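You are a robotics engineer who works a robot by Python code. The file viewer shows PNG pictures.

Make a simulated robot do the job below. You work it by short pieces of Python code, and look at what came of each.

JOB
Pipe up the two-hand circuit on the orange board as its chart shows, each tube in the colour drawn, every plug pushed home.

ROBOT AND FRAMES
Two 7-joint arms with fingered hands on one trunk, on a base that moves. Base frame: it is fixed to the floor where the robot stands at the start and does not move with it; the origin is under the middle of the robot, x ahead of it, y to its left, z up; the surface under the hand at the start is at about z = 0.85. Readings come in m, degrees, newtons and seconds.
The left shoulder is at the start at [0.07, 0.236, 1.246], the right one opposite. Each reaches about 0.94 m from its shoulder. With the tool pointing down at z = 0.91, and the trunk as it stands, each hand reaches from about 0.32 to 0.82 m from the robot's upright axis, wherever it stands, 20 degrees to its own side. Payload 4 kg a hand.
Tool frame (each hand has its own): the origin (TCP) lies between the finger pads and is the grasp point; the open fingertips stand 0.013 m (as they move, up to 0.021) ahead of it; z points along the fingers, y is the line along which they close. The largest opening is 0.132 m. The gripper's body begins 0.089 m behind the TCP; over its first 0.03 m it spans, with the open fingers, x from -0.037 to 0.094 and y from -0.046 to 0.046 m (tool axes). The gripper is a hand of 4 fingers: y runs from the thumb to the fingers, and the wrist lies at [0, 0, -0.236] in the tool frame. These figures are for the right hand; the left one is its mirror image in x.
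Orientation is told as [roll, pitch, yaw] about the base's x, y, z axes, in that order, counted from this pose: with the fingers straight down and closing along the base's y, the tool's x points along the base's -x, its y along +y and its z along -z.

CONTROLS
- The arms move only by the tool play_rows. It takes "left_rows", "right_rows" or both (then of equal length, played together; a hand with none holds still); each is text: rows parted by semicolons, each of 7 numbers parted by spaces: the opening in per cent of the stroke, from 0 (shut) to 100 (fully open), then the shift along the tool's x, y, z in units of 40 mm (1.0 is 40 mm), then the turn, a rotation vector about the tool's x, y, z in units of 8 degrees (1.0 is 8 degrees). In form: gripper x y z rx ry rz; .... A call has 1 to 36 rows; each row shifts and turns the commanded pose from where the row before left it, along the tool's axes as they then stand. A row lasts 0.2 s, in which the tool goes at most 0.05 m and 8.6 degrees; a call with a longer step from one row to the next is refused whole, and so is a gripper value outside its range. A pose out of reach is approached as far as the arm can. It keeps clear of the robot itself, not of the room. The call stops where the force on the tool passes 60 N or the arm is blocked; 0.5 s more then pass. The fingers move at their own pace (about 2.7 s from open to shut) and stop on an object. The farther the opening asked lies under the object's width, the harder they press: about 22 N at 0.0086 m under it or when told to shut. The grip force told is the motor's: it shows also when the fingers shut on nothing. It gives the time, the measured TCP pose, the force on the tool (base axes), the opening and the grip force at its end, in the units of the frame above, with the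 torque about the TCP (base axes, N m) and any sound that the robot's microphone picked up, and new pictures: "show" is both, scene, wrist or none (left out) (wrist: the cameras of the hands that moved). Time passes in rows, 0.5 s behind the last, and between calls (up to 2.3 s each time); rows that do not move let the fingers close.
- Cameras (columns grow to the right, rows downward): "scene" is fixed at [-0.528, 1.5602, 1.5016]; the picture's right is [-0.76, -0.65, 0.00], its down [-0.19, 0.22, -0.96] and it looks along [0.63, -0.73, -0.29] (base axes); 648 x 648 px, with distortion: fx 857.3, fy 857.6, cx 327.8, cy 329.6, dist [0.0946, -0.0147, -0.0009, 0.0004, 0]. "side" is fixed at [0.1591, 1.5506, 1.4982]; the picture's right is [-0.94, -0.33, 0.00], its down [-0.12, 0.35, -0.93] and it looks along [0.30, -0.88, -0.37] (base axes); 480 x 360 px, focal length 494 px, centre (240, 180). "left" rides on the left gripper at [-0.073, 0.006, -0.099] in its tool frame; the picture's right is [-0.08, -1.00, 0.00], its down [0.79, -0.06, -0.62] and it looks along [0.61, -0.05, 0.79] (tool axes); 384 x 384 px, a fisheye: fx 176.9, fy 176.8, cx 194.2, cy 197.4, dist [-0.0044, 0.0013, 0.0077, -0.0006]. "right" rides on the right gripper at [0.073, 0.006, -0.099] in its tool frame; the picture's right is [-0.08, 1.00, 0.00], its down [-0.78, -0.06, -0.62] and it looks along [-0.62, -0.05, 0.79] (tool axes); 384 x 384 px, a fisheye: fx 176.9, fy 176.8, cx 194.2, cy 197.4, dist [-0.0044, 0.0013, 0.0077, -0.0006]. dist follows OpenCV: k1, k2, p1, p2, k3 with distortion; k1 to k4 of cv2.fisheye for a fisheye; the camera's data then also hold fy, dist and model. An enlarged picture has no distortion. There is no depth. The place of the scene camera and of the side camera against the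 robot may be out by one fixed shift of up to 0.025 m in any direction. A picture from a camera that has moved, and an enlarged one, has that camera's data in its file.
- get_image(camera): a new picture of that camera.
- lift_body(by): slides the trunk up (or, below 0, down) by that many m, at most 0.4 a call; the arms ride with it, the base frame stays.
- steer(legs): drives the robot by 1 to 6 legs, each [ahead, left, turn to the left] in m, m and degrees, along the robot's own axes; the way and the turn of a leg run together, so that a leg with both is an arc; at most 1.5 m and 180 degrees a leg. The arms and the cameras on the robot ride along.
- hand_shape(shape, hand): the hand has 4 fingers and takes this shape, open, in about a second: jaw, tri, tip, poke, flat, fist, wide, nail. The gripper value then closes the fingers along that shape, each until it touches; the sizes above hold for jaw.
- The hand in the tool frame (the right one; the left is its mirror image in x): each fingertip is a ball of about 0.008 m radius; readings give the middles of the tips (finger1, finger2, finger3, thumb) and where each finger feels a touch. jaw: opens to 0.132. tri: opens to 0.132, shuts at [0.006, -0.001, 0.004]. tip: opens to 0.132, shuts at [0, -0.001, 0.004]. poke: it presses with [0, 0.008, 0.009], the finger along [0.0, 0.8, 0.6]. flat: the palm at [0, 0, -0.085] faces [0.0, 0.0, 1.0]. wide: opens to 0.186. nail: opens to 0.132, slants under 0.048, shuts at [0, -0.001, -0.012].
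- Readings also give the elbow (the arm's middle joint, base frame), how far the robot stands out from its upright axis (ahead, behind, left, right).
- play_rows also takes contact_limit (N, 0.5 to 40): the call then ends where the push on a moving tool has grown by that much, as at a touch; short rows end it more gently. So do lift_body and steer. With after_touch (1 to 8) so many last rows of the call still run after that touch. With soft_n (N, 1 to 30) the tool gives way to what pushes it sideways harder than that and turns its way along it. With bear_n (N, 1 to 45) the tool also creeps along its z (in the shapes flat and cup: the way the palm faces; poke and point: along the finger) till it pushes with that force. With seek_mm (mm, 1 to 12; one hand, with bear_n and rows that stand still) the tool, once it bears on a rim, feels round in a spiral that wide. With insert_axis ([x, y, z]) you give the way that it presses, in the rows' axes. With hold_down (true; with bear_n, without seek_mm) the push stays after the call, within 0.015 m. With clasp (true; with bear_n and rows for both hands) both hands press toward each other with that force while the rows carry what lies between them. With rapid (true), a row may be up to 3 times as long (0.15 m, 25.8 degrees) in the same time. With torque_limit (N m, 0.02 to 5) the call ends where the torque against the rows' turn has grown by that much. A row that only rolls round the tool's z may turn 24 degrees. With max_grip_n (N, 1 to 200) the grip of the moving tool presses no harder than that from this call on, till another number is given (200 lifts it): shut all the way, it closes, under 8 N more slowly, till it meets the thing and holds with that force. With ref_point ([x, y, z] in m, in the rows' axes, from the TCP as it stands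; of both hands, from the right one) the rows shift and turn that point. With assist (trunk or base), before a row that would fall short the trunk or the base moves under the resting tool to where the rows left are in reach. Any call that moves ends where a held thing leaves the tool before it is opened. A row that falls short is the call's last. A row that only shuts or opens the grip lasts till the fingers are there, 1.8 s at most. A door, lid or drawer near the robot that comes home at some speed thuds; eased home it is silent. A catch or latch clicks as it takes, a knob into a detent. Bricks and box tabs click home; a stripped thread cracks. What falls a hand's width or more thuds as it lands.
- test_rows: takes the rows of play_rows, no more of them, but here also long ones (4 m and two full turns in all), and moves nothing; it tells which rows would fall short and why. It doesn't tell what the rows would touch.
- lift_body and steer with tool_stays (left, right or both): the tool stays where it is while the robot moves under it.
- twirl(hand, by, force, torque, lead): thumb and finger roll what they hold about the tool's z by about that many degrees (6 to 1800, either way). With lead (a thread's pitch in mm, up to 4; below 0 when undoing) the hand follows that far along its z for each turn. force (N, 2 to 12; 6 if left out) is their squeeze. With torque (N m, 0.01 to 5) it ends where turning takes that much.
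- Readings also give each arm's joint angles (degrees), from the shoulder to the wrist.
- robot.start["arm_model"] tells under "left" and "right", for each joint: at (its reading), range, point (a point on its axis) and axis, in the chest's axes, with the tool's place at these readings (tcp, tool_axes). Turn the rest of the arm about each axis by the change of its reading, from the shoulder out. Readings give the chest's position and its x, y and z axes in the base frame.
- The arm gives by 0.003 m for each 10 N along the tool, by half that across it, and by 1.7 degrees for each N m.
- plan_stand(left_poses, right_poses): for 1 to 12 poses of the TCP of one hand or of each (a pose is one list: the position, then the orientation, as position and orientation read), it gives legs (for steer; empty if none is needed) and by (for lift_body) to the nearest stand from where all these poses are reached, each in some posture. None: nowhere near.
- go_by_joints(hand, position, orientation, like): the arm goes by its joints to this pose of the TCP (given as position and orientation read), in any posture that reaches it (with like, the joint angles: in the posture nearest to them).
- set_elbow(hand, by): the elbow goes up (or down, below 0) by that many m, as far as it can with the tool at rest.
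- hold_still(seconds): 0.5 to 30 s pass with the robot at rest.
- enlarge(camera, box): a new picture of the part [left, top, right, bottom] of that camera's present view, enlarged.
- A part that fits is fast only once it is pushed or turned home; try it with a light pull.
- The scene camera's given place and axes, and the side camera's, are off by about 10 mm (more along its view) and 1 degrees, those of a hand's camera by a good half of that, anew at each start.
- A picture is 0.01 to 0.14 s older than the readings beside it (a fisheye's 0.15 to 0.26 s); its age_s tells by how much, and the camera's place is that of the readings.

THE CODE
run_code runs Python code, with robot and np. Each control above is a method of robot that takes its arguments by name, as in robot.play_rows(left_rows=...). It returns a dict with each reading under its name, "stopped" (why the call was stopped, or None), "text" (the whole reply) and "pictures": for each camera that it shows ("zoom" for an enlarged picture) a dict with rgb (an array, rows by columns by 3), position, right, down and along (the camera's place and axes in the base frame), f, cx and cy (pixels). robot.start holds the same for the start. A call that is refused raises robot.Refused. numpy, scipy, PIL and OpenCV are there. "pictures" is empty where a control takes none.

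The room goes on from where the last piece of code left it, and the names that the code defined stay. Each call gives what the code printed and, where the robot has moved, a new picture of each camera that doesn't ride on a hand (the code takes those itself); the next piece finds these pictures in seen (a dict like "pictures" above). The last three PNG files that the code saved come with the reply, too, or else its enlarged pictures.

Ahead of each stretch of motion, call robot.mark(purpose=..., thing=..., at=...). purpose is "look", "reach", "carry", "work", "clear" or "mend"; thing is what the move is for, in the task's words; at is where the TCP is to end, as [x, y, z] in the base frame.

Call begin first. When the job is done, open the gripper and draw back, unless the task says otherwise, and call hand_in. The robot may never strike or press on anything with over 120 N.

Request:
begin()

```text
The code runs in /workdir/runs/start0.
t: 0.0
left_position: [0.5168, 0.3622, 1.1027]
left_orientation: [0.0, 0.1, -0.1]
left_force: [-0.7, -0.1, 0.8]
left_wrist_torque: [-0.04, -0.03, -0.01]
left_width: 0.1318
left_finger_force: 0.1
left_shape: jaw
left_fingertips: [[-0.0238, 0.0743, 0.005], [-0.0001, 0.0735, 0.0048], [0.0223, 0.0743, 0.0045], [0.0005, -0.076, 0.0041]]
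left_joint angles: [-25.6, 146.4, 17.9, 103.7, -54.7, 41.8, -129.8]
left_elbow: [0.2222, 0.4196, 1.4986]
right_position: [0.5525, -0.1694, 1.1657]
right_orientation: [0.0, 0.1, 0.0]
right_force: [0.4, 0.0, 0.8]
right_wrist_torque: [-0.04, 0.0, -0.01]
right_width: 0.132
right_finger_force: 0.1
right_shape: jaw
right_fingertips: [[0.0229, 0.074, 0.0046], [-0.0007, 0.0739, 0.0041], [-0.0221, 0.0742, 0.0056], [0.0002, -0.0748, 0.0038]]
right_joint angles: [134.7, 23.7, -119.3, 88.3, -83.7, 40.2, 56.2]
right_elbow: [0.3148, -0.3456, 1.4648]
trunk travel left (down, up): [-0.725, 0.215]
robot x, y, heading: [0.0023, 0.0011, -0.2]
stands out: [0.617, 0.288, 0.501, 0.431]
chest position: [0.0029, 0.0009, 1.2451]
chest axes: [[1.0, 0.0, -0.0035], [0.0, 1.0, -0.0006], [0.0035, 0.0006, 1.0]]
at 0 s; pictures: scene, side
```

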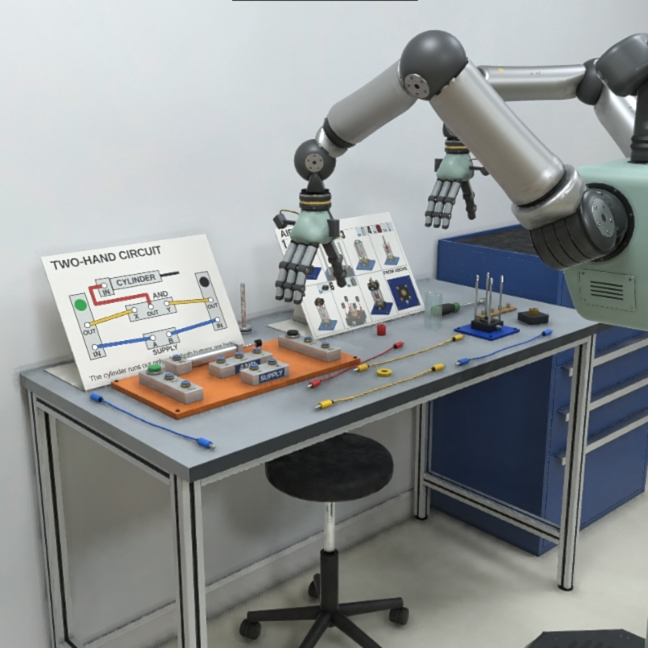

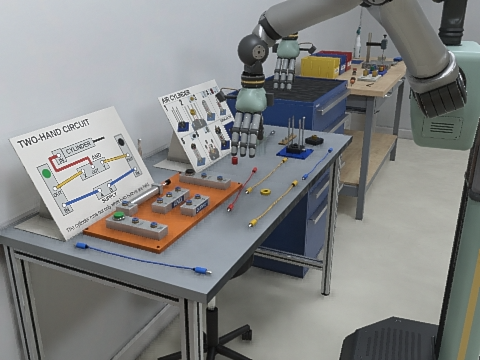

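```python
from PIL import Image
import cv2, json
def save(p,name,scale=1):
    im=Image.fromarray(p['rgb'])
    if scale!=1: im=im.resize((int(im.width*scale),int(im.height*scale)),Image.LANCZOS)
    im.save(name)
print(robot.start.keys())
print({k:(v if k!='rgb' else v.shape) for k,v in robot.start['pictures']['scene'].items()})
z=robot.enlarge(camera='scene',box=[35,220,255,400]); save(z['pictures']['zoom'],'a.png')
print({k:(v if k!='rgb' else v.shape) for k,v in z['pictures']['zoom'].items()})
L=robot.get_image(camera='left'); R=robot.get_image(camera='right')
print(L['text'])
print({k:(v if k!='rgb' else v.shape) for k,v in L['pictures']['left'].items()})
save(L['pictures']['left'],'l.png',2.5); save(R['pictures']['right'],'r.png',2.5)
```

```text
dict_keys(['stopped', 'text', 't', 'left_position', 'left_orientation', 'left_force', 'left_wrist_torque', 'left_width', 'left_finger_force', 'left_shape', 'left_fingertips', 'left_joint angles', 'left_elbow', 'right_position', 'right_orientation', 'right_force', 'right_wrist_torque', 'right_width', 'right_finger_force', 'right_shape', 'right_fingertips', 'right_joint angles', 'right_elbow', 'trunk travel left (down, up)', 'robot x, y, heading', 'stands out', 'chest position', 'chest axes', 'pictures', 'arm_model'])
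{'position': array([-0.528 ,  1.5602,  1.5016]), 'right': array([-0.7569, -0.6536,  0.    ]), 'down': array([-0.187 ,  0.2166, -0.9582]), 'along': array([ 0.6262, -0.7252, -0.2861]), 'f': 857.3, 'cx': 327.8, 'cy': 329.6, 'fy': 857.6, 'dist': array([ 0.0946, -0.0147, -0.0009,  0.0004,  0.    ]), 'model': 'radial', 'age_s': 0.055, 'rgb': (648, 648, 3)}
{'position': array([-0.528 ,  1.5602,  1.5016]), 'right': array([-0.7569, -0.6536,  0.    ]), 'down': array([-0.187 ,  0.2166, -0.9582]), 'along': array([ 0.6262, -0.7252, -0.2861]), 'f': 2557.7, 'cx': 864.5, 'cy': 382.1, 'age_s': 0.055, 'rgb': (648, 648, 3)}
taken
{'position': array([0.5893, 0.3679, 1.2014]), 'right': array([ 0.0768, -0.997 ,  0.0017]), 'down': array([-0.7849, -0.0594,  0.6167]), 'along': array([-0.6148, -0.0488, -0.7872]), 'f': 176.9, 'cx': 194.2, 'cy': 197.4, 'fy': 176.8, 'dist': array([-0.0044,  0.0013,  0.0077, -0.0006]), 'model': 'fisheye', 'age_s': 0.243, 'rgb': (384, 384, 3)}
at 0 s; pictures: a.png, l.png, r.png
```

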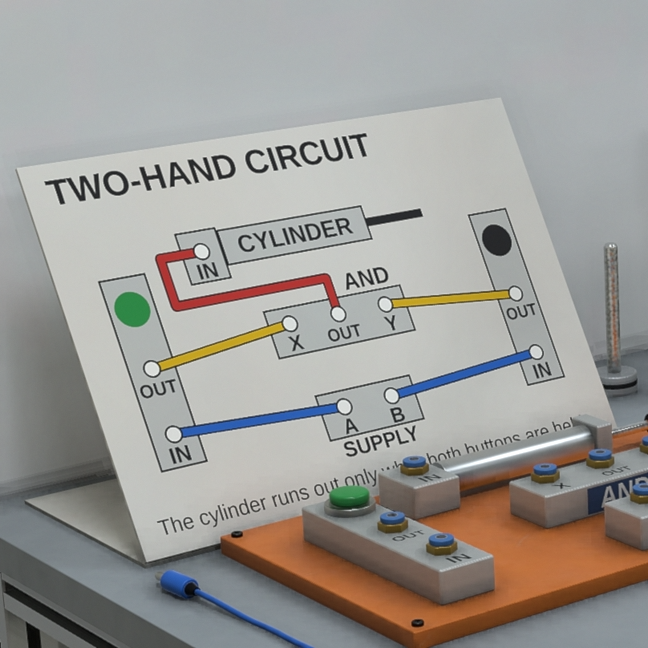

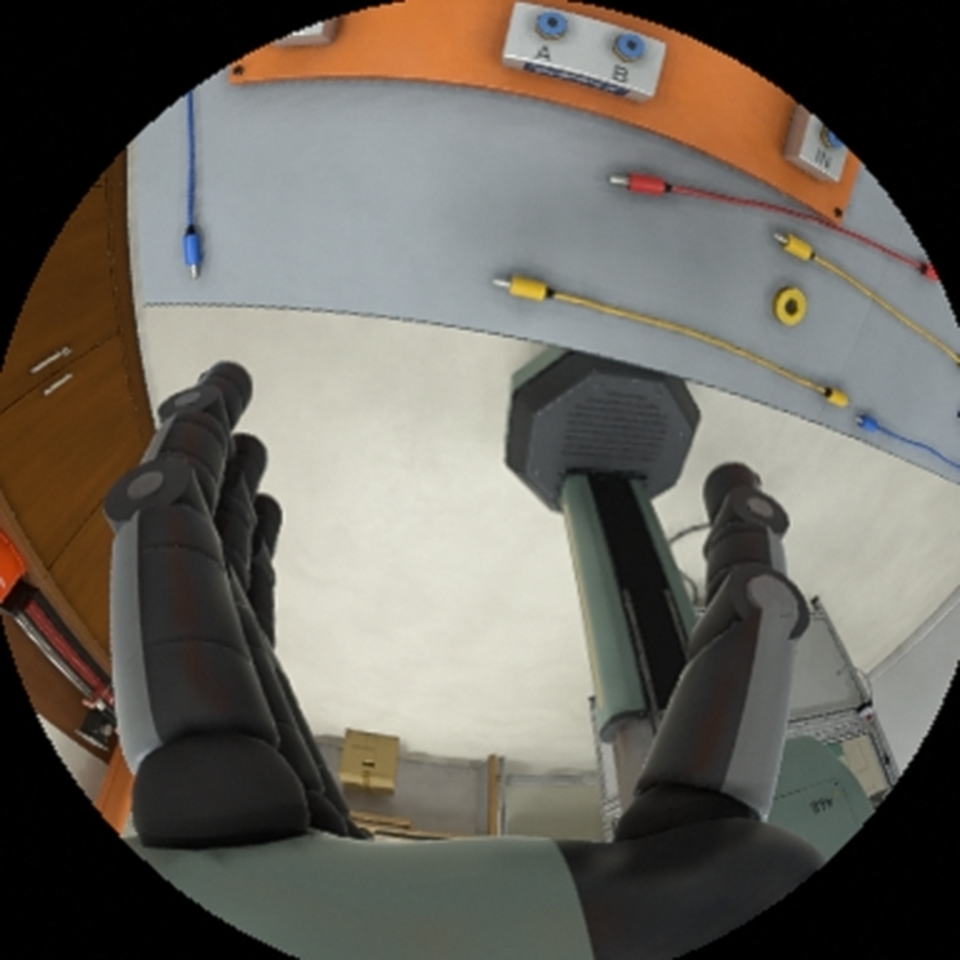

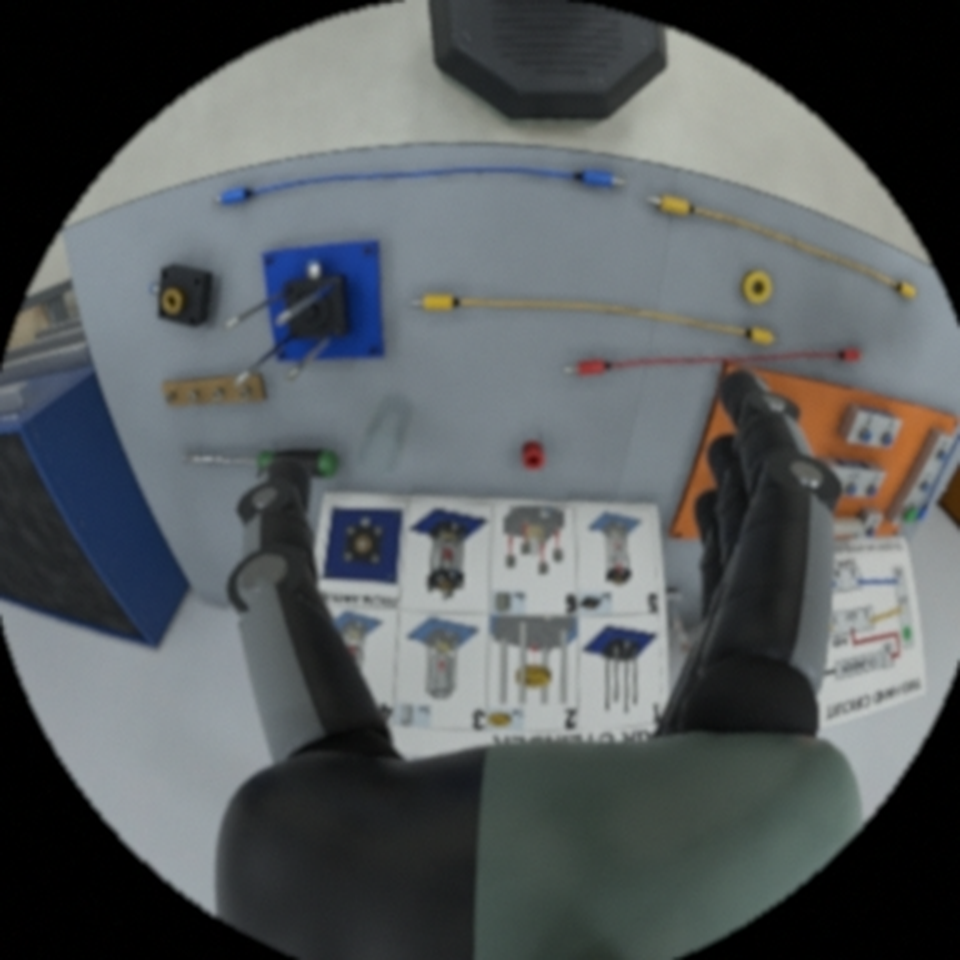

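```python
def zoom(cam,box,name):
    z=robot.enlarge(camera=cam,box=box)['pictures']['zoom']; save(z,name); return z
Z={}
Z['sc_b1']=zoom('scene',[100,310,240,450],'a.png')
Z['sc_b2']=zoom('scene',[225,290,365,430],'b.png')
Z['si_b']=zoom('side',[85,140,245,270],'c.png')
print(robot.start['arm_model'])
```

```text
{'left': {'at': [-25.63, 146.39, 17.94, 103.72, -54.7, 41.82, -129.8], 'range': [[-66.0, 170.0], [-23.0, 147.0], [-147.0, 147.0], [2.0, 144.0], [-84.0, 84.0], [-115.0, 115.0], [-172.0, 172.0]], 'point': [[0.0656, 0.1615, 0.0006], [0.0656, 0.2347, 0.0007], [0.1029, 0.2924, 0.0791], [0.2191, 0.4188, 0.2541], [0.467, 0.3272, 0.1558], [0.5075, 0.3608, 0.0976], [0.5079, 0.3608, 0.0426]], 'axis': [[0.0, -1.0, -0.0006], [0.9031, 0.0003, -0.4293], [-0.3576, -0.553, -0.7525], [0.052, 0.7927, -0.6073], [-0.5686, -0.4764, -0.6706], [-0.6399, 0.7684, -0.0034], [-0.0061, -0.0007, 1.0]], 'slides': [False, False, False, False, False, False, False], 'tcp': [0.509, 0.3609, -0.1388], 'tool_axes': [[-1.0, 0.0002, -0.0061], [0.0002, 1.0, 0.0007], [0.0061, 0.0007, -1.0]]}, 'right': {'at': [134.67, 23.66, -119.28, 88.26, -83.71, 40.17, 56.17], 'range': [[-66.0, 170.0], [-23.0, 147.0], [-147.0, 147.0], [2.0, 144.0], [-84.0, 84.0], [-115.0, 115.0], [-172.0, 172.0]], 'point': [[0.0656, -0.163, 0.0004], [0.0656, -0.2363, 0.0004], [0.1333, -0.2782, 0.0677], [0.3097, -0.3508, 0.2216], [0.5011, -0.1438, 0.2197], [0.5435, -0.1719, 0.16], [0.5439, -0.1719, 0.105]], 'axis': [[0.0, -1.0, -0.0006], [0.7056, 0.0004, -0.7086], [0.6491, -0.4018, 0.646], [-0.4763, 0.4475, 0.7569], [0.6308, -0.4258, 0.6487], [0.5567, 0.8307, 0.004], [0.0061, 0.0007, -1.0]], 'slides': [False, False, False, False, False, False, False], 'tcp': [0.545, -0.1718, -0.0763], 'tool_axes': [[-1.0, 0.0, -0.0061], [0.0, 1.0,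 0.0007], [0.0061, 0.0007, -1.0]]}}
at 0 s; pictures: a.png, b.png, c.png
```

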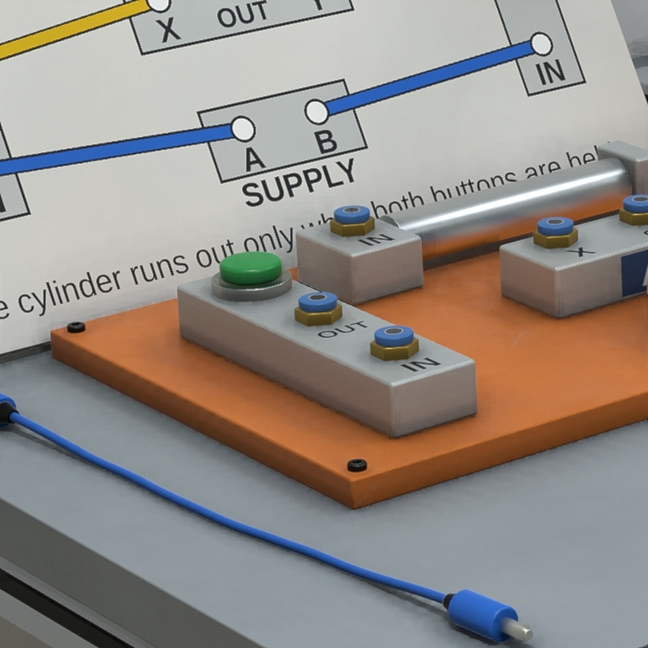

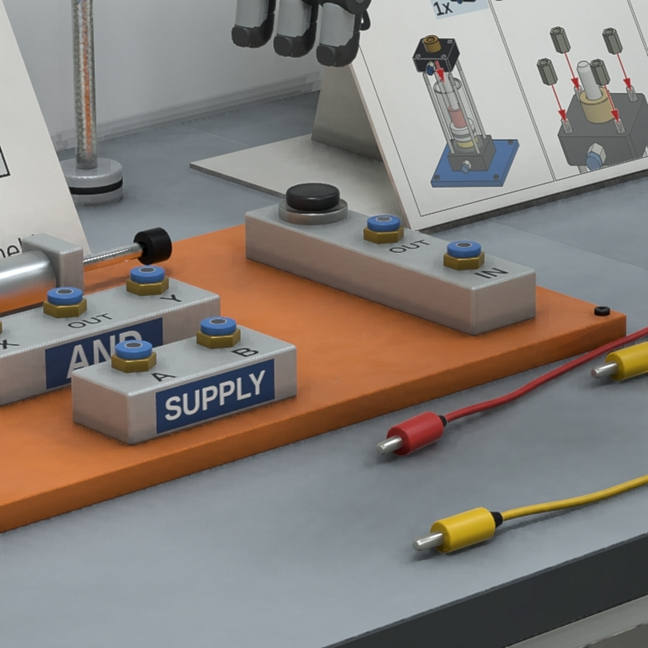

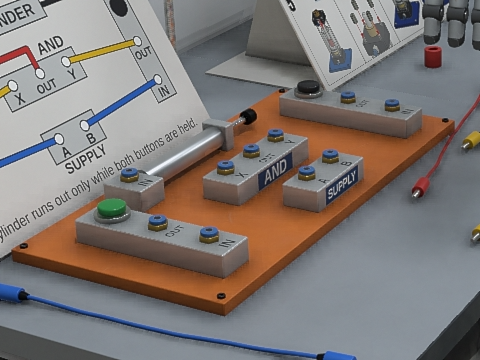

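```python
def zoom2(cam,box,name,scale=1):
    z=robot.enlarge(camera=cam,box=box)['pictures']['zoom']; save(z,name,scale); return z
Z['sc_t1']=zoom2('scene',[295,320,435,460],'a.png')
Z['sc_t2']=zoom2('scene',[420,260,570,410],'b.png')
Z['si_t']=zoom2('side',[210,130,330,240],'c.png',1.5)
print({k:(v if k!='rgb' else v.shape) for k,v in Z['si_t'].items()})
```

```text
{'position': array([0.1591, 1.5506, 1.4982]), 'right': array([-0.9446, -0.3283,  0.    ]), 'down': array([-0.1221,  0.3512, -0.9283]), 'along': array([ 0.3048, -0.8769, -0.3718]), 'f': 1618.5, 'cx': 141.8, 'cy': 163.6, 'age_s': 0.063, 'rgb': (360, 480, 3)}
at 0 s; pictures: a.png, b.png, c.png
```

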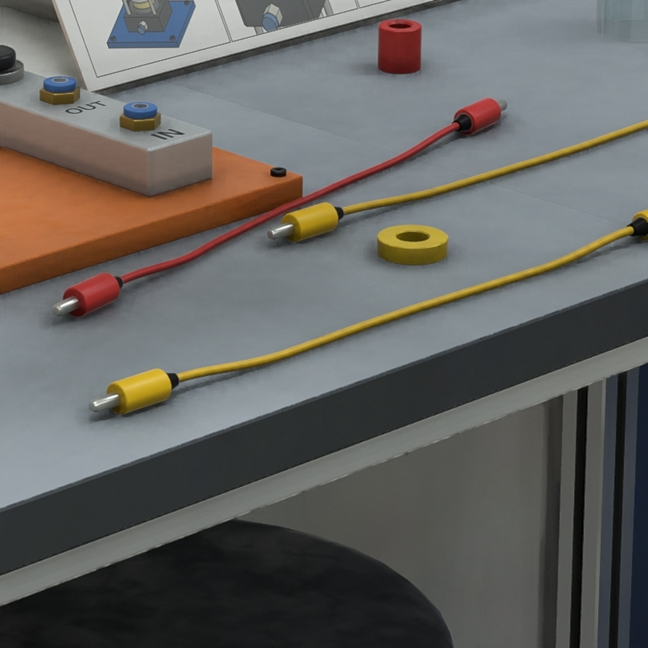

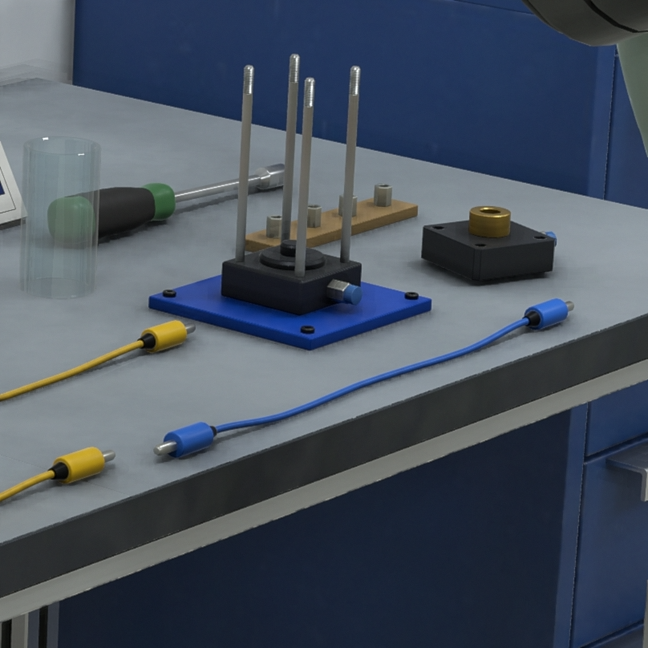

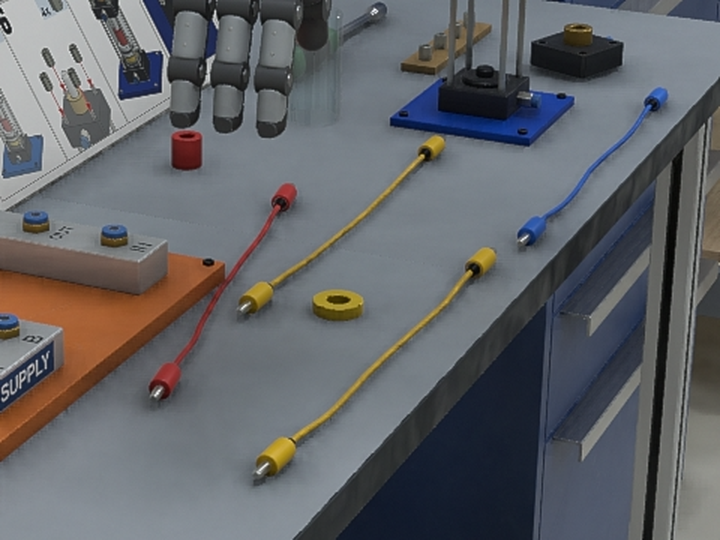

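```python
Z['l1']=zoom2('left',[190,0,290,130],'a.png',2)
Z['l2']=zoom2('left',[50,0,150,130],'b.png',2)
Z['l3']=zoom2('left',[280,30,384,190],'c.png',2)
print({k:(v if k!='rgb' else v.shape) for k,v in Z['l1'].items()})
```

```text
{'position': array([0.5893, 0.3679, 1.2014]), 'right': array([ 0.0768, -0.997 ,  0.0017]), 'down': array([-0.7849, -0.0594,  0.6167]), 'along': array([-0.6148, -0.0488, -0.7872]), 'f': 175.6, 'cx': 7.2, 'cy': 376.4, 'age_s': 0.243, 'rgb': (384, 384, 3)}
at 0 s; pictures: a.png, b.png, c.png
```

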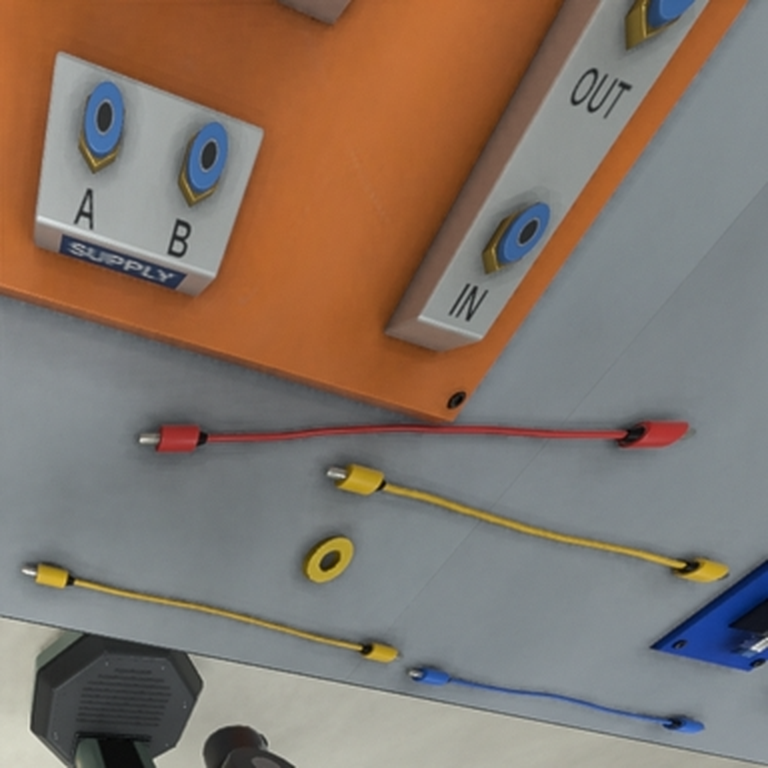

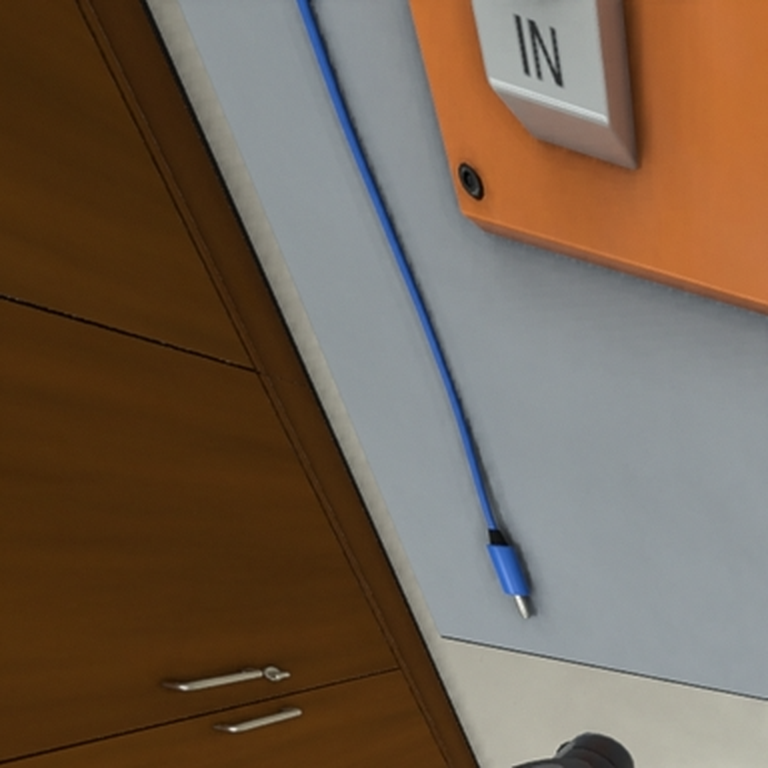

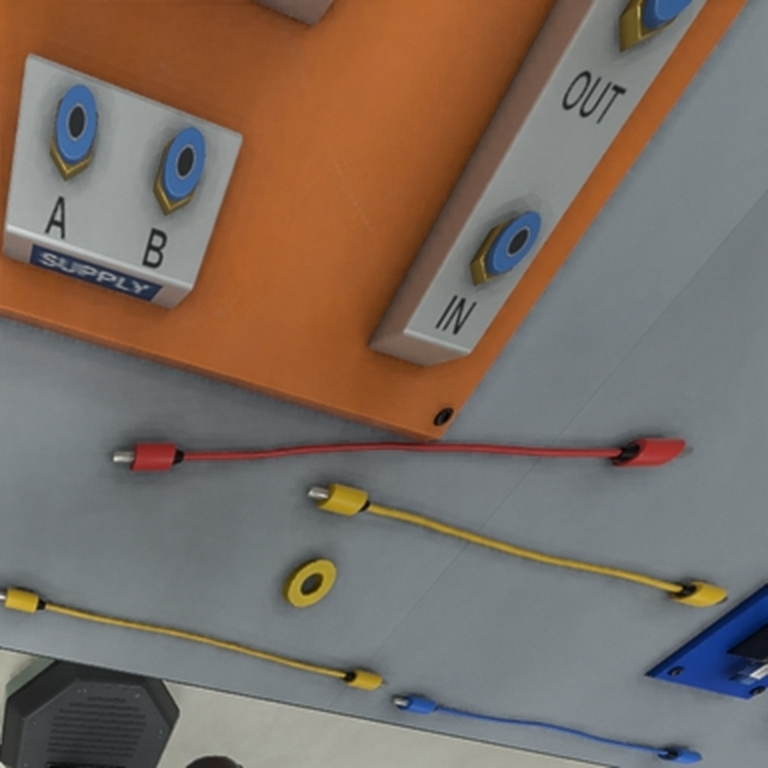

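```python
Z['r1']=zoom2('right',[210,50,320,160],'a.png',2)
Z['r2']=zoom2('right',[300,120,384,220],'b.png',2)
Z['r3']=zoom2('right',[70,50,200,160],'c.png',2)
for k in ['l1','l2','r1','r2','r3']: print(k,Z[k]['f'],Z[k]['cx'],Z[k]['cy'])
```

```text
l1 175.6 7.2 376.4
l2 204.7 438.8 438.8
r1 311.6 -14.8 450.8
r2 162.5 35.2 348.4
r3 306.4 370.5 444.8
at 0 s; pictures: a.png, b.png, c.png
```

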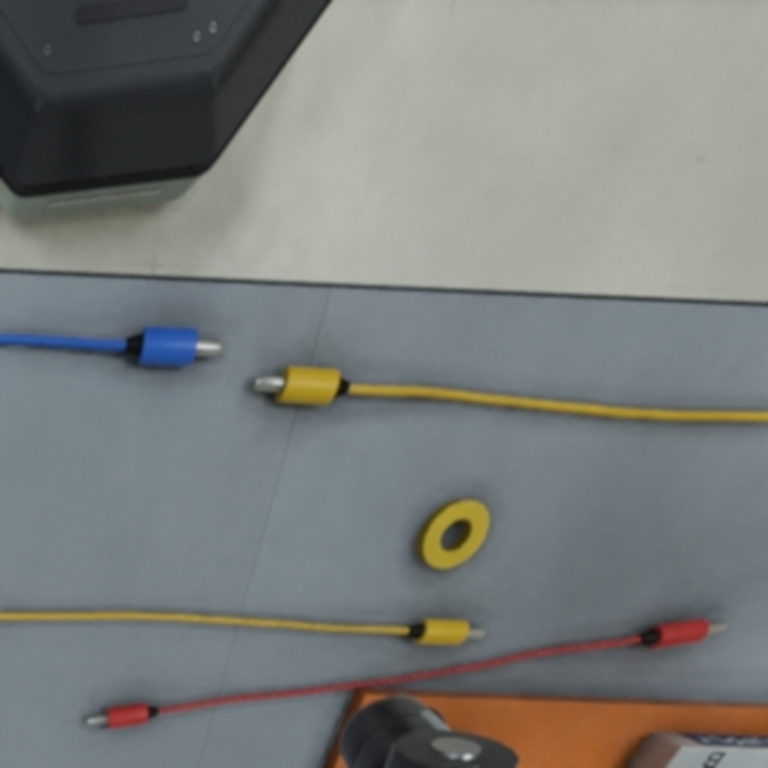

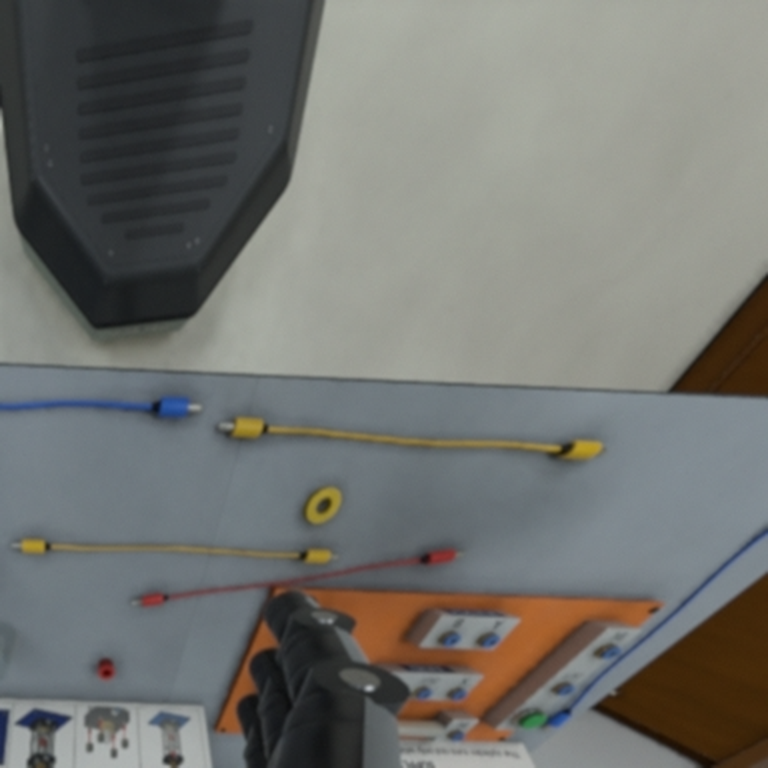

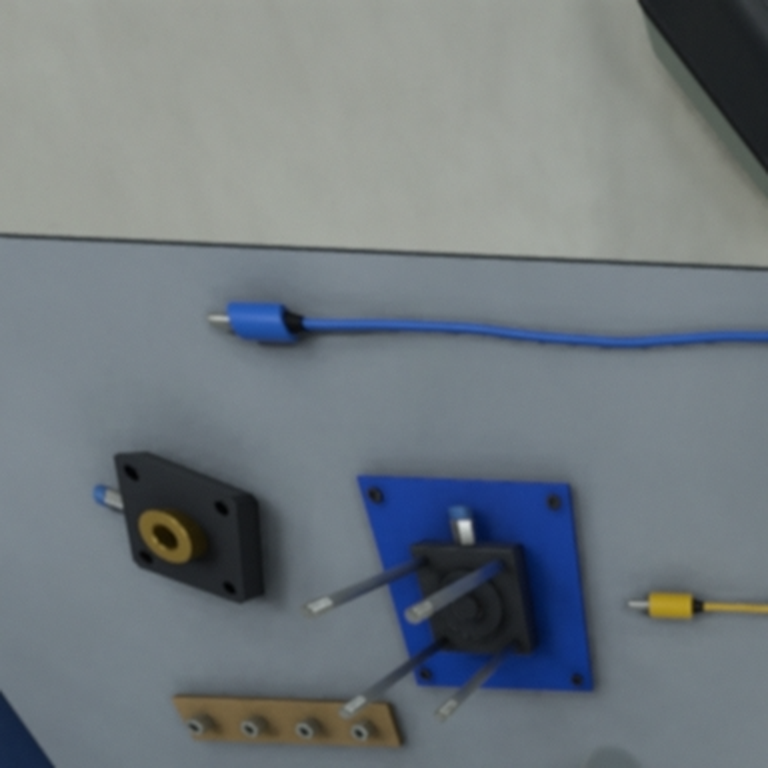

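```python
from scipy.spatial.transform import Rotation as Rot
from scipy.optimize import least_squares
np.set_printoptions(precision=4,suppress=True,linewidth=160)
Z['sc_0']=z['pictures']['zoom']
obs={
'sc_0':(1,dict(Ba2=(178,584),G_OUT=(392,516),G_IN=(441,538),CYL=(414,460),X=(545,467),AOUT=(600,452),S_BL=(237,533),S_FL=(418,622))),
'sc_b1':(1,dict(G_OUT=(317,298),G_IN=(393,332),CYL=(351,211),X=(555,222),S_FL=(357,463),S_BL=(76,325),Ba1=(482,615))),
'sc_b2':(1,dict(A=(134,346),B=(218,322),AOUT=(65,292),Y=(146,271),K_OUT=(383,220),K_IN=(464,245),S_FR=(602,309),R1=(415,433),Ya1=(462,530))),
'sc_t1':(1,dict(K_OUT=(59,80),K_IN=(140,106),S_FR=(278,170),R1=(92,294),R2=(478,116),Ya1=(139,391),Yb1=(310,222),ring=(412,236))),
'sc_t2':(1,dict(Ya2=(81,464),Yb2=(165,335),Bb1=(189,439),Bb2=(547,314))),
'si_b':(1,dict(G_OUT=(157,218),G_IN=(209,230),CYL=(127,171),X=(226,163),AOUT=(251,147),Y=(276,132),A=(307,168),B=(330,153),K_OUT=(348,93),K_IN=(392,102),S_FL=(221,295),S_BL=(24,245),S_FR=(445,120),R1=(421,185),Ba2=(10,293))),
'si_t':(1.5,dict(R1=(165,380),R2=(286,196),Ya1=(276,455),Ya2=(482,260),Yb1=(257,297),Yb2=(432,147),Bb1=(533,230),Bb2=(657,98),ring=(338,299),S_FR=(208,261))),
'l1':(2,dict(A=(104,117),B=(208,160),K_IN=(527,231),S_FR=(457,400),R1=(179,438),R2=(662,434),Ya1=(51,575),Ya2=(381,653),Yb1=(361,479),Yb2=(706,570),Bb1=(432,677),Bb2=(688,724),ring=(331,559))),
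'l2':(2,dict(S_FL=(471,181),Ba1=(508,570))),
'r1':(2,dict(R1=(686,632),R2=(127,715),Ya2=(310,386),Yb1=(445,632),Bb1=(168,347),ring=(456,535))),
'r2':(2,dict(A=(489,640),B=(451,639),G_IN=(609,651),G_OUT=(565,689),X=(458,693),AOUT=(422,692),CYL=(458,735),S_FL=(652,608),R1=(441,557),R2=(152,600),Ya1=(584,450),Ya2=(247,428),Yb1=(319,556),Yb2=(33,547),Bb1=(174,407),ring=(324,506))),
'r3':(2,dict(Yb2=(671,606),Bb2=(260,321))),
}
def camR(p):
    M=np.array([p['right'],p['down'],p['along']]).T
    U,S,Vt=np.linalg.svd(M); return U@Vt
def camof(k): return {'sc':'scene','si':'side'}.get(k[:2], 'left' if k[0]=='l' else 'right')
cams=['scene','side','left','right']
names=sorted({n for k in obs for n in obs[k][1]})
def ray(p,uv,s=1):
    u=(uv[0])/s-0.5+0.5/s; v=(uv[1])/s-0.5+0.5/s
    d=np.array([(u-p['cx'])/p['f'],(v-p['cy'])/p['f'],1]); d=camR(p)@d; return d/np.linalg.norm(d)
def tri(rs):
    A=np.zeros((3,3));b=np.zeros(3)
    for o,d in rs:
        M=np.eye(3)-np.outer(d,d);A+=M;b+=M@o
    return np.linalg.solve(A,b)
P0={n:tri([(Z[k]['position'],ray(Z[k],obs[k][1][n],obs[k][0])) for k in obs if n in obs[k][1]]) for n in names}
ports=['G_OUT','G_IN','CYL','X','AOUT','Y','A','B','K_OUT','K_IN']
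plugs=['R1','R2','Ya1','Ya2','Yb1','Yb2','Ba1','Ba2','Bb1','Bb2']
def res(x,ret=False):
    C=x[:24].reshape(4,6); P=dict(zip(names,x[24:].reshape(-1,3)))
    r=[];det=[]
    for k,(s,o) in obs.items():
        p=Z[k]; c=C[cams.index(camof(k))]
        R=Rot.from_rotvec(c[3:]).as_matrix()@camR(p); t=p['position']+c[:3]
        for n,uv in o.items():
            q=R.T@(P[n]-t); u=np.array([q[0]/q[2]*p['f']+p['cx'],q[1]/q[2]*p['f']+p['cy']])
            e=(u+0.5-0.5/s)*s-np.array(uv); r+=list(e/1.5); det.append((k,n,e))
    for i in range(4):
        r+=list(C[i,:3]/(0.018 if i<2 else 0.004)); r+=list(C[i,3:]/np.radians(0.8 if i<2 else 0.45))
    for grp in (ports,plugs):
        zz=np.array([P[n][2] for n in grp]); r+=list((zz-zz.mean())/0.0007)
    r.append((np.mean([P[n][2] for n in plugs])-0.858)/0.01)
    return (C,P,det) if ret else np.array(r)
sol=least_squares(res,np.r_[np.zeros(24),np.array([P0[n] for n in names]).ravel()],loss='soft_l1')
C,P,det=res(sol.x,True)
print(C[:,:3],np.degrees(C[:,3:]))
for n in names: print(n,P[n],P0[n])
print([(k,n,e.round(1)) for k,n,e in det if np.abs(e).max()>2.5])
```

```text
[[ 0.0068 -0.0168 -0.0128]
 [-0.0069 -0.0077 -0.016 ]
 [ 0.0024  0.0054 -0.0035]
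 [-0.0024 -0.0027  0.0073]] [[-0.1675  0.073   0.0154]
 [-0.5184  0.1234 -0.186 ]
 [ 0.4751  0.4472  0.0361]
 [-0.3686 -0.4239  0.0226]]
A [0.7179 0.3453 0.9008] [0.7248 0.3446 0.9004]
AOUT [0.7998 0.3105 0.9006] [0.8075 0.3162 0.9014]
B [0.7115 0.2958 0.9008] [0.7189 0.295  0.9004]
Ba1 [0.5636 0.6201 0.8596] [0.5689 0.6198 0.8586]
Ba2 [0.8977 0.6137 0.8595] [0.9243 0.6106 0.8565]
Bb1 [ 0.4613 -0.0709  0.8592] [ 0.4649 -0.0681  0.8636]
Bb2 [ 0.427  -0.4062  0.8595] [ 0.4316 -0.3958  0.8653]
CYL [0.8893 0.413  0.9008] [0.8986 0.4202 0.9025]
G_IN [0.7453 0.5085 0.9008] [0.753  0.5153 0.9028]
G_OUT [0.8043 0.5022 0.9009] [0.8128 0.5094 0.9031]
K_IN [0.7043 0.1314 0.9012] [0.7167 0.125  0.9008]
K_OUT [0.7643 0.1244 0.9009] [0.7898 0.1078 0.8955]
R1 [0.6202 0.2622 0.8597] [0.6268 0.2632 0.8613]
R2 [ 0.6493 -0.077   0.8595] [ 0.651  -0.0736  0.863 ]
S_BL [0.9346 0.5382 0.867 ] [0.962  0.5334 0.8639]
S_FL [0.7051 0.5638 0.8677] [0.7131 0.567  0.8673]
S_FR [0.6525 0.0868 0.8684] [0.6665 0.0796 0.8663]
X [0.8043 0.3611 0.9008] [0.8119 0.3672 0.9022]
Y [0.7928 0.2634 0.901 ] [0.8176 0.2521 0.8963]
Ya1 [0.5244 0.3393 0.8597] [0.5311 0.3385 0.8612]
Ya2 [0.4817 0.0018 0.8596] [0.4854 0.0031 0.8638]
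Yb1 [0.6088 0.1162 0.8596] [0.6121 0.1169 0.8623]
Yb2 [ 0.5732 -0.2219  0.8594] [ 0.5751 -0.2153  0.8648]
ring [0.5561 0.1029 0.8599] [0.5596 0.1031 0.8626]
[('l1', 'R1', array([-3.1,  0.8])), ('r1', 'R1', array([-5.6, -0.4]))]
at 0 s; pictures: none, as the robot has not moved
```

```python
def corr(p,cam):
    c=C[cams.index(cam)]
    return p['position']+c[:3], Rot.from_rotvec(c[3:]).as_matrix()@camR(p)
def proj(p,cam,X,s=1):
    t,R=corr(p,cam); q=R.T@(np.array(X)-t)
    if p.get('model')=='fisheye':
        r=np.hypot(q[0],q[1]); th=np.arctan2(r,q[2]); k=p['dist']; thd=th*(1+k[0]*th**2+k[1]*th**4+k[2]*th**6+k[3]*th**8)
        u=np.array([p['f']*thd*q[0]/r+p['cx'],p['fy']*thd*q[1]/r+p['cy']])
    elif p.get('model')=='radial':
        u=cv2.projectPoints(q[None],np.zeros(3),np.zeros(3),np.array([[p['f'],0,p['cx']],[0,p['fy'],p['cy']],[0,0,1]]),p['dist'])[0].ravel()
    else: u=np.array([q[0]/q[2]*p['f']+p['cx'],q[1]/q[2]*p['f']+p['cy']])
    return (u+0.5-0.5/s)*s
def cray(p,cam,uv,s=1):
    t,R=corr(p,cam); u=uv[0]/s-0.5+0.5/s; v=uv[1]/s-0.5+0.5/s
    d=R@np.array([(u-p['cx'])/p['f'],(v-p['cy'])/p['f'],1]); return t,d/np.linalg.norm(d)
def onz(p,cam,uv,z0,s=1):
    t,d=cray(p,cam,uv,s); return t+d*(z0-t[2])/d[2]
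def zoomat(cam,X,half,name,scale=1):
    p=robot.get_image(camera=cam)['pictures'][cam]; u=proj(p,cam,X)
    H,W=p['rgb'].shape[:2]
    l=int(np.clip(u[0]-half,0,W-2*half)); t=int(np.clip(u[1]-half,0,H-2*half))
    return zoom2(cam,[l,t,l+2*half,t+2*half],name,scale)
za=zoomat('left',P['Ya1'],20,'a.png',2.5)
zb=zoomat('scene',P['G_IN'],30,'b.png',1.5)
zc=zoomat('scene',P['Ya1'],30,'c.png',1.5)
for q in (za,zb,zc): print(q['f'],q['cx'],q['cy'])
```

```text
1284.8 59.2 866.0
9283.2 1865.6 -231.5
9258.4 365.1 -478.5
at 0 s; pictures: a.png, b.png, c.png
```

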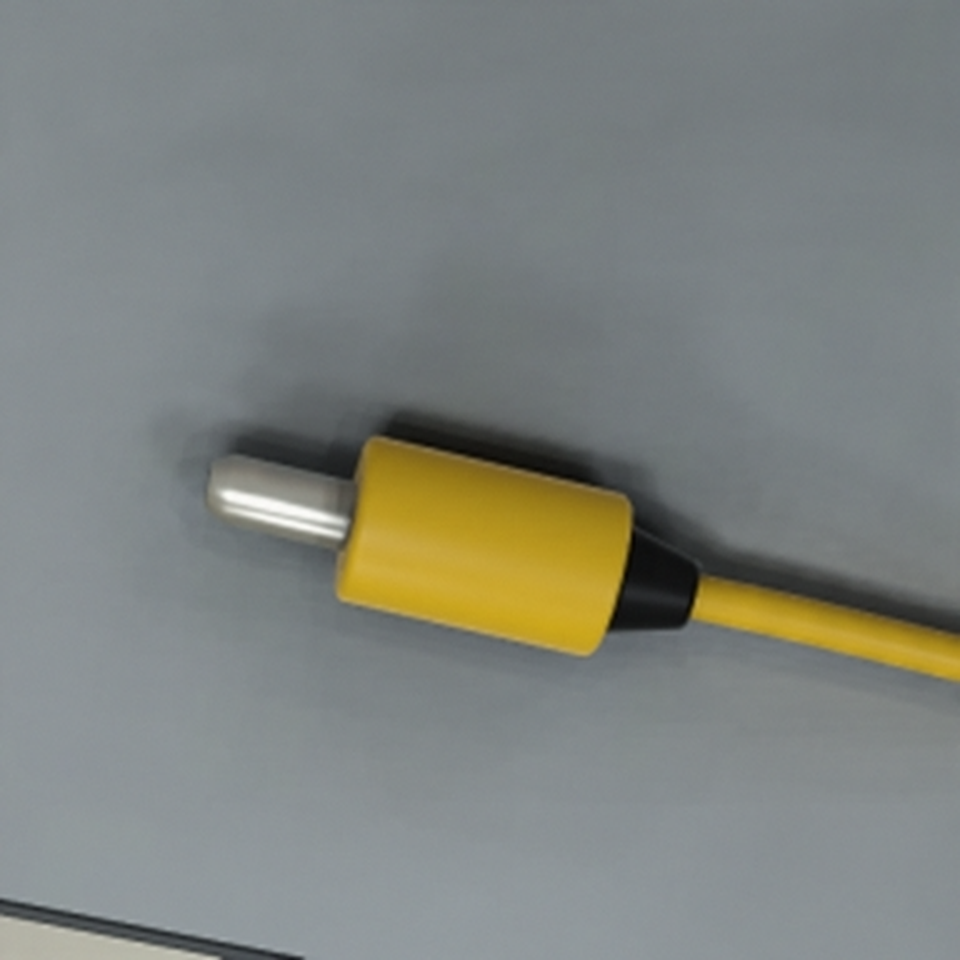

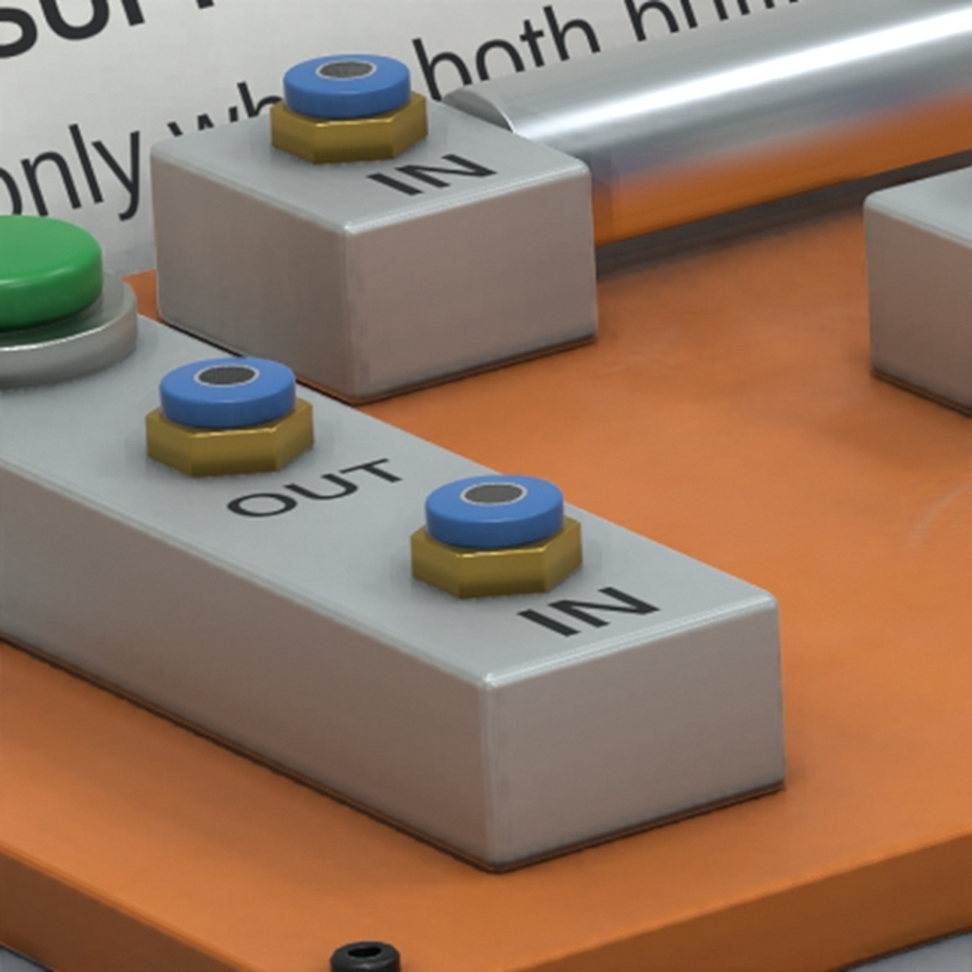

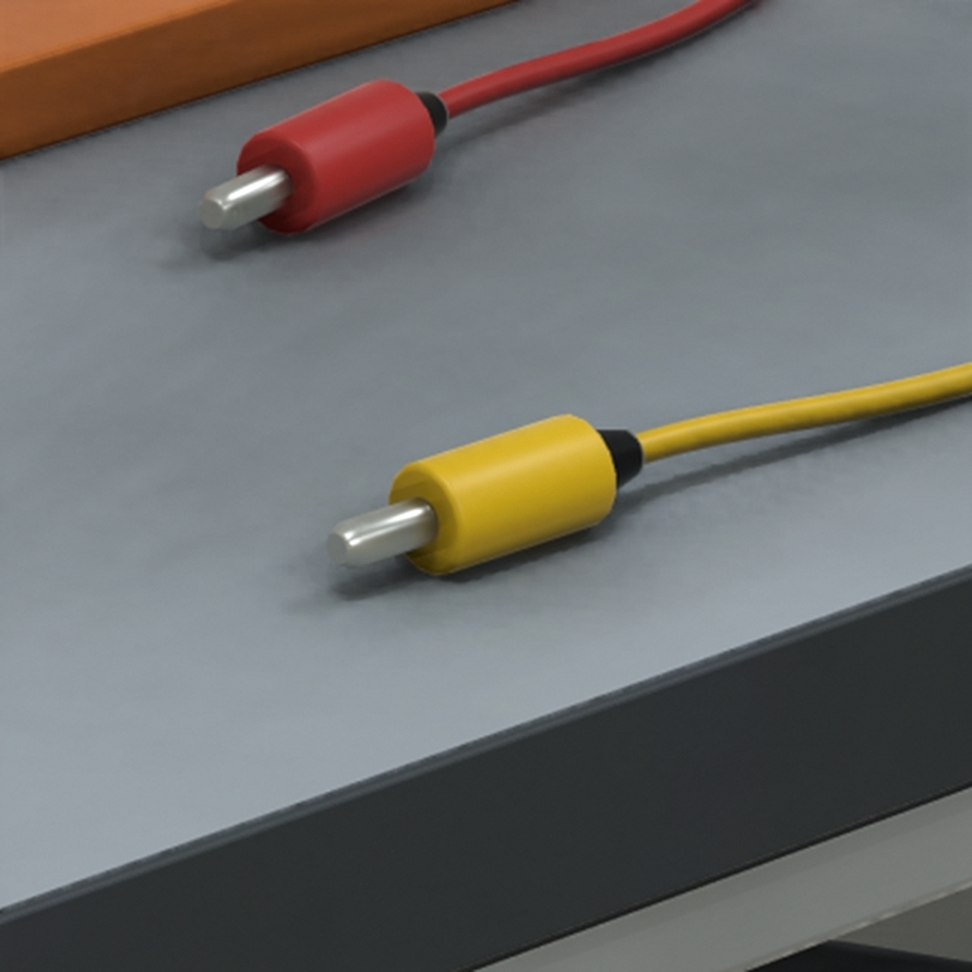

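```python
zp=0.8596
g=lambda uv: onz(za,'left',uv,zp,2.5)
tip=g((207,486)); fr=g((348,515)); bk=g((618,576)); cone=g((697,598))
print(tip,fr,bk,cone,np.linalg.norm(tip-fr),np.linalg.norm(fr-bk),np.linalg.norm(bk-cone))
t,d1=cray(za,'left',(500,463),2.5); t,d2=cray(za,'left',(465,627),2.5)
print('diam',np.linalg.norm(d1-d2)*np.linalg.norm(P['Ya1']-t))
t,d1=cray(za,'left',(300,468),2.5); t,d2=cray(za,'left',(286,536),2.5)
print('pin diam',np.linalg.norm(d1-d2)*np.linalg.norm(P['Ya1']-t))
g=lambda uv: onz(zb,'scene',uv,0.9008,1.5)
print('hole',np.linalg.norm(g((465,494))-g((523,494))),'collar',np.linalg.norm(g((426,496))-g((563,496))), g((494,494)), g((227,375)), g((346,69)))
def rectify(p,cam,xr,yr,z0,mm):
    xs=np.arange(xr[1],xr[0],-mm/1000); ys=np.arange(yr[1],yr[0],-mm/1000)
    X,Y=np.meshgrid(xs,ys,indexing='ij'); W=np.stack([X,Y,np.full_like(X,z0)],-1)
    t,R=corr(p,cam); q=(W-t)@R
    if p.get('model')=='fisheye':
        r=np.hypot(q[...,0],q[...,1]); th=np.arctan2(r,q[...,2]); k=p['dist']; thd=th*(1+k[0]*th**2+k[1]*th**4+k[2]*th**6+k[3]*th**8)
        u=p['f']*thd*q[...,0]/r+p['cx']; v=p['fy']*thd*q[...,1]/r+p['cy']
    else:
        u=q[...,0]/q[...,2]*p['f']+p['cx']; v=q[...,1]/q[...,2]*p['f']+p['cy']
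    return cv2.remap(p['rgb'],u.astype(np.float32),v.astype(np.float32),cv2.INTER_CUBIC)
tiles=[]
for n in plugs:
    cam={'R1':'left','Ya1':'left','Ba1':'left','Yb1':'left','Ba2':'side'}.get(n,'right')
    q=zoomat(cam,P[n],22,'tmp.png')
    im=rectify(q,cam,(P[n][0]-.04,P[n][0]+.04),(P[n][1]-.04,P[n][1]+.04),zp,0.25)[:320,:320].copy()
    cv2.putText(im,n,(5,20),0,0.7,(255,255,255),2); cv2.drawMarker(im,(160,160),(255,255,255),0,12,1); tiles.append(im)
import os; os.remove('tmp.png')
Image.fromarray(np.vstack([np.hstack(tiles[:4]),np.hstack(tiles[4:8]),np.hstack(tiles[8:]+[tiles[0]*0]*2)])).save('a.png')
```

```text
[0.5272 0.3652 0.8596] [0.5257 0.3515 0.8596] [0.5225 0.325  0.8596] [0.5211 0.317  0.8596] 0.01371656116250076 0.02677204608038655 0.008057106903866086
diam 0.014296904185644832
pin diam 0.005907365710120829
hole 0.007126612702749199 collar 0.016826818907052413 [0.7465 0.5072 0.9008] [0.8056 0.5008 0.9008] [0.8904 0.4116 0.9008]
at 0 s; pictures: a.png
```

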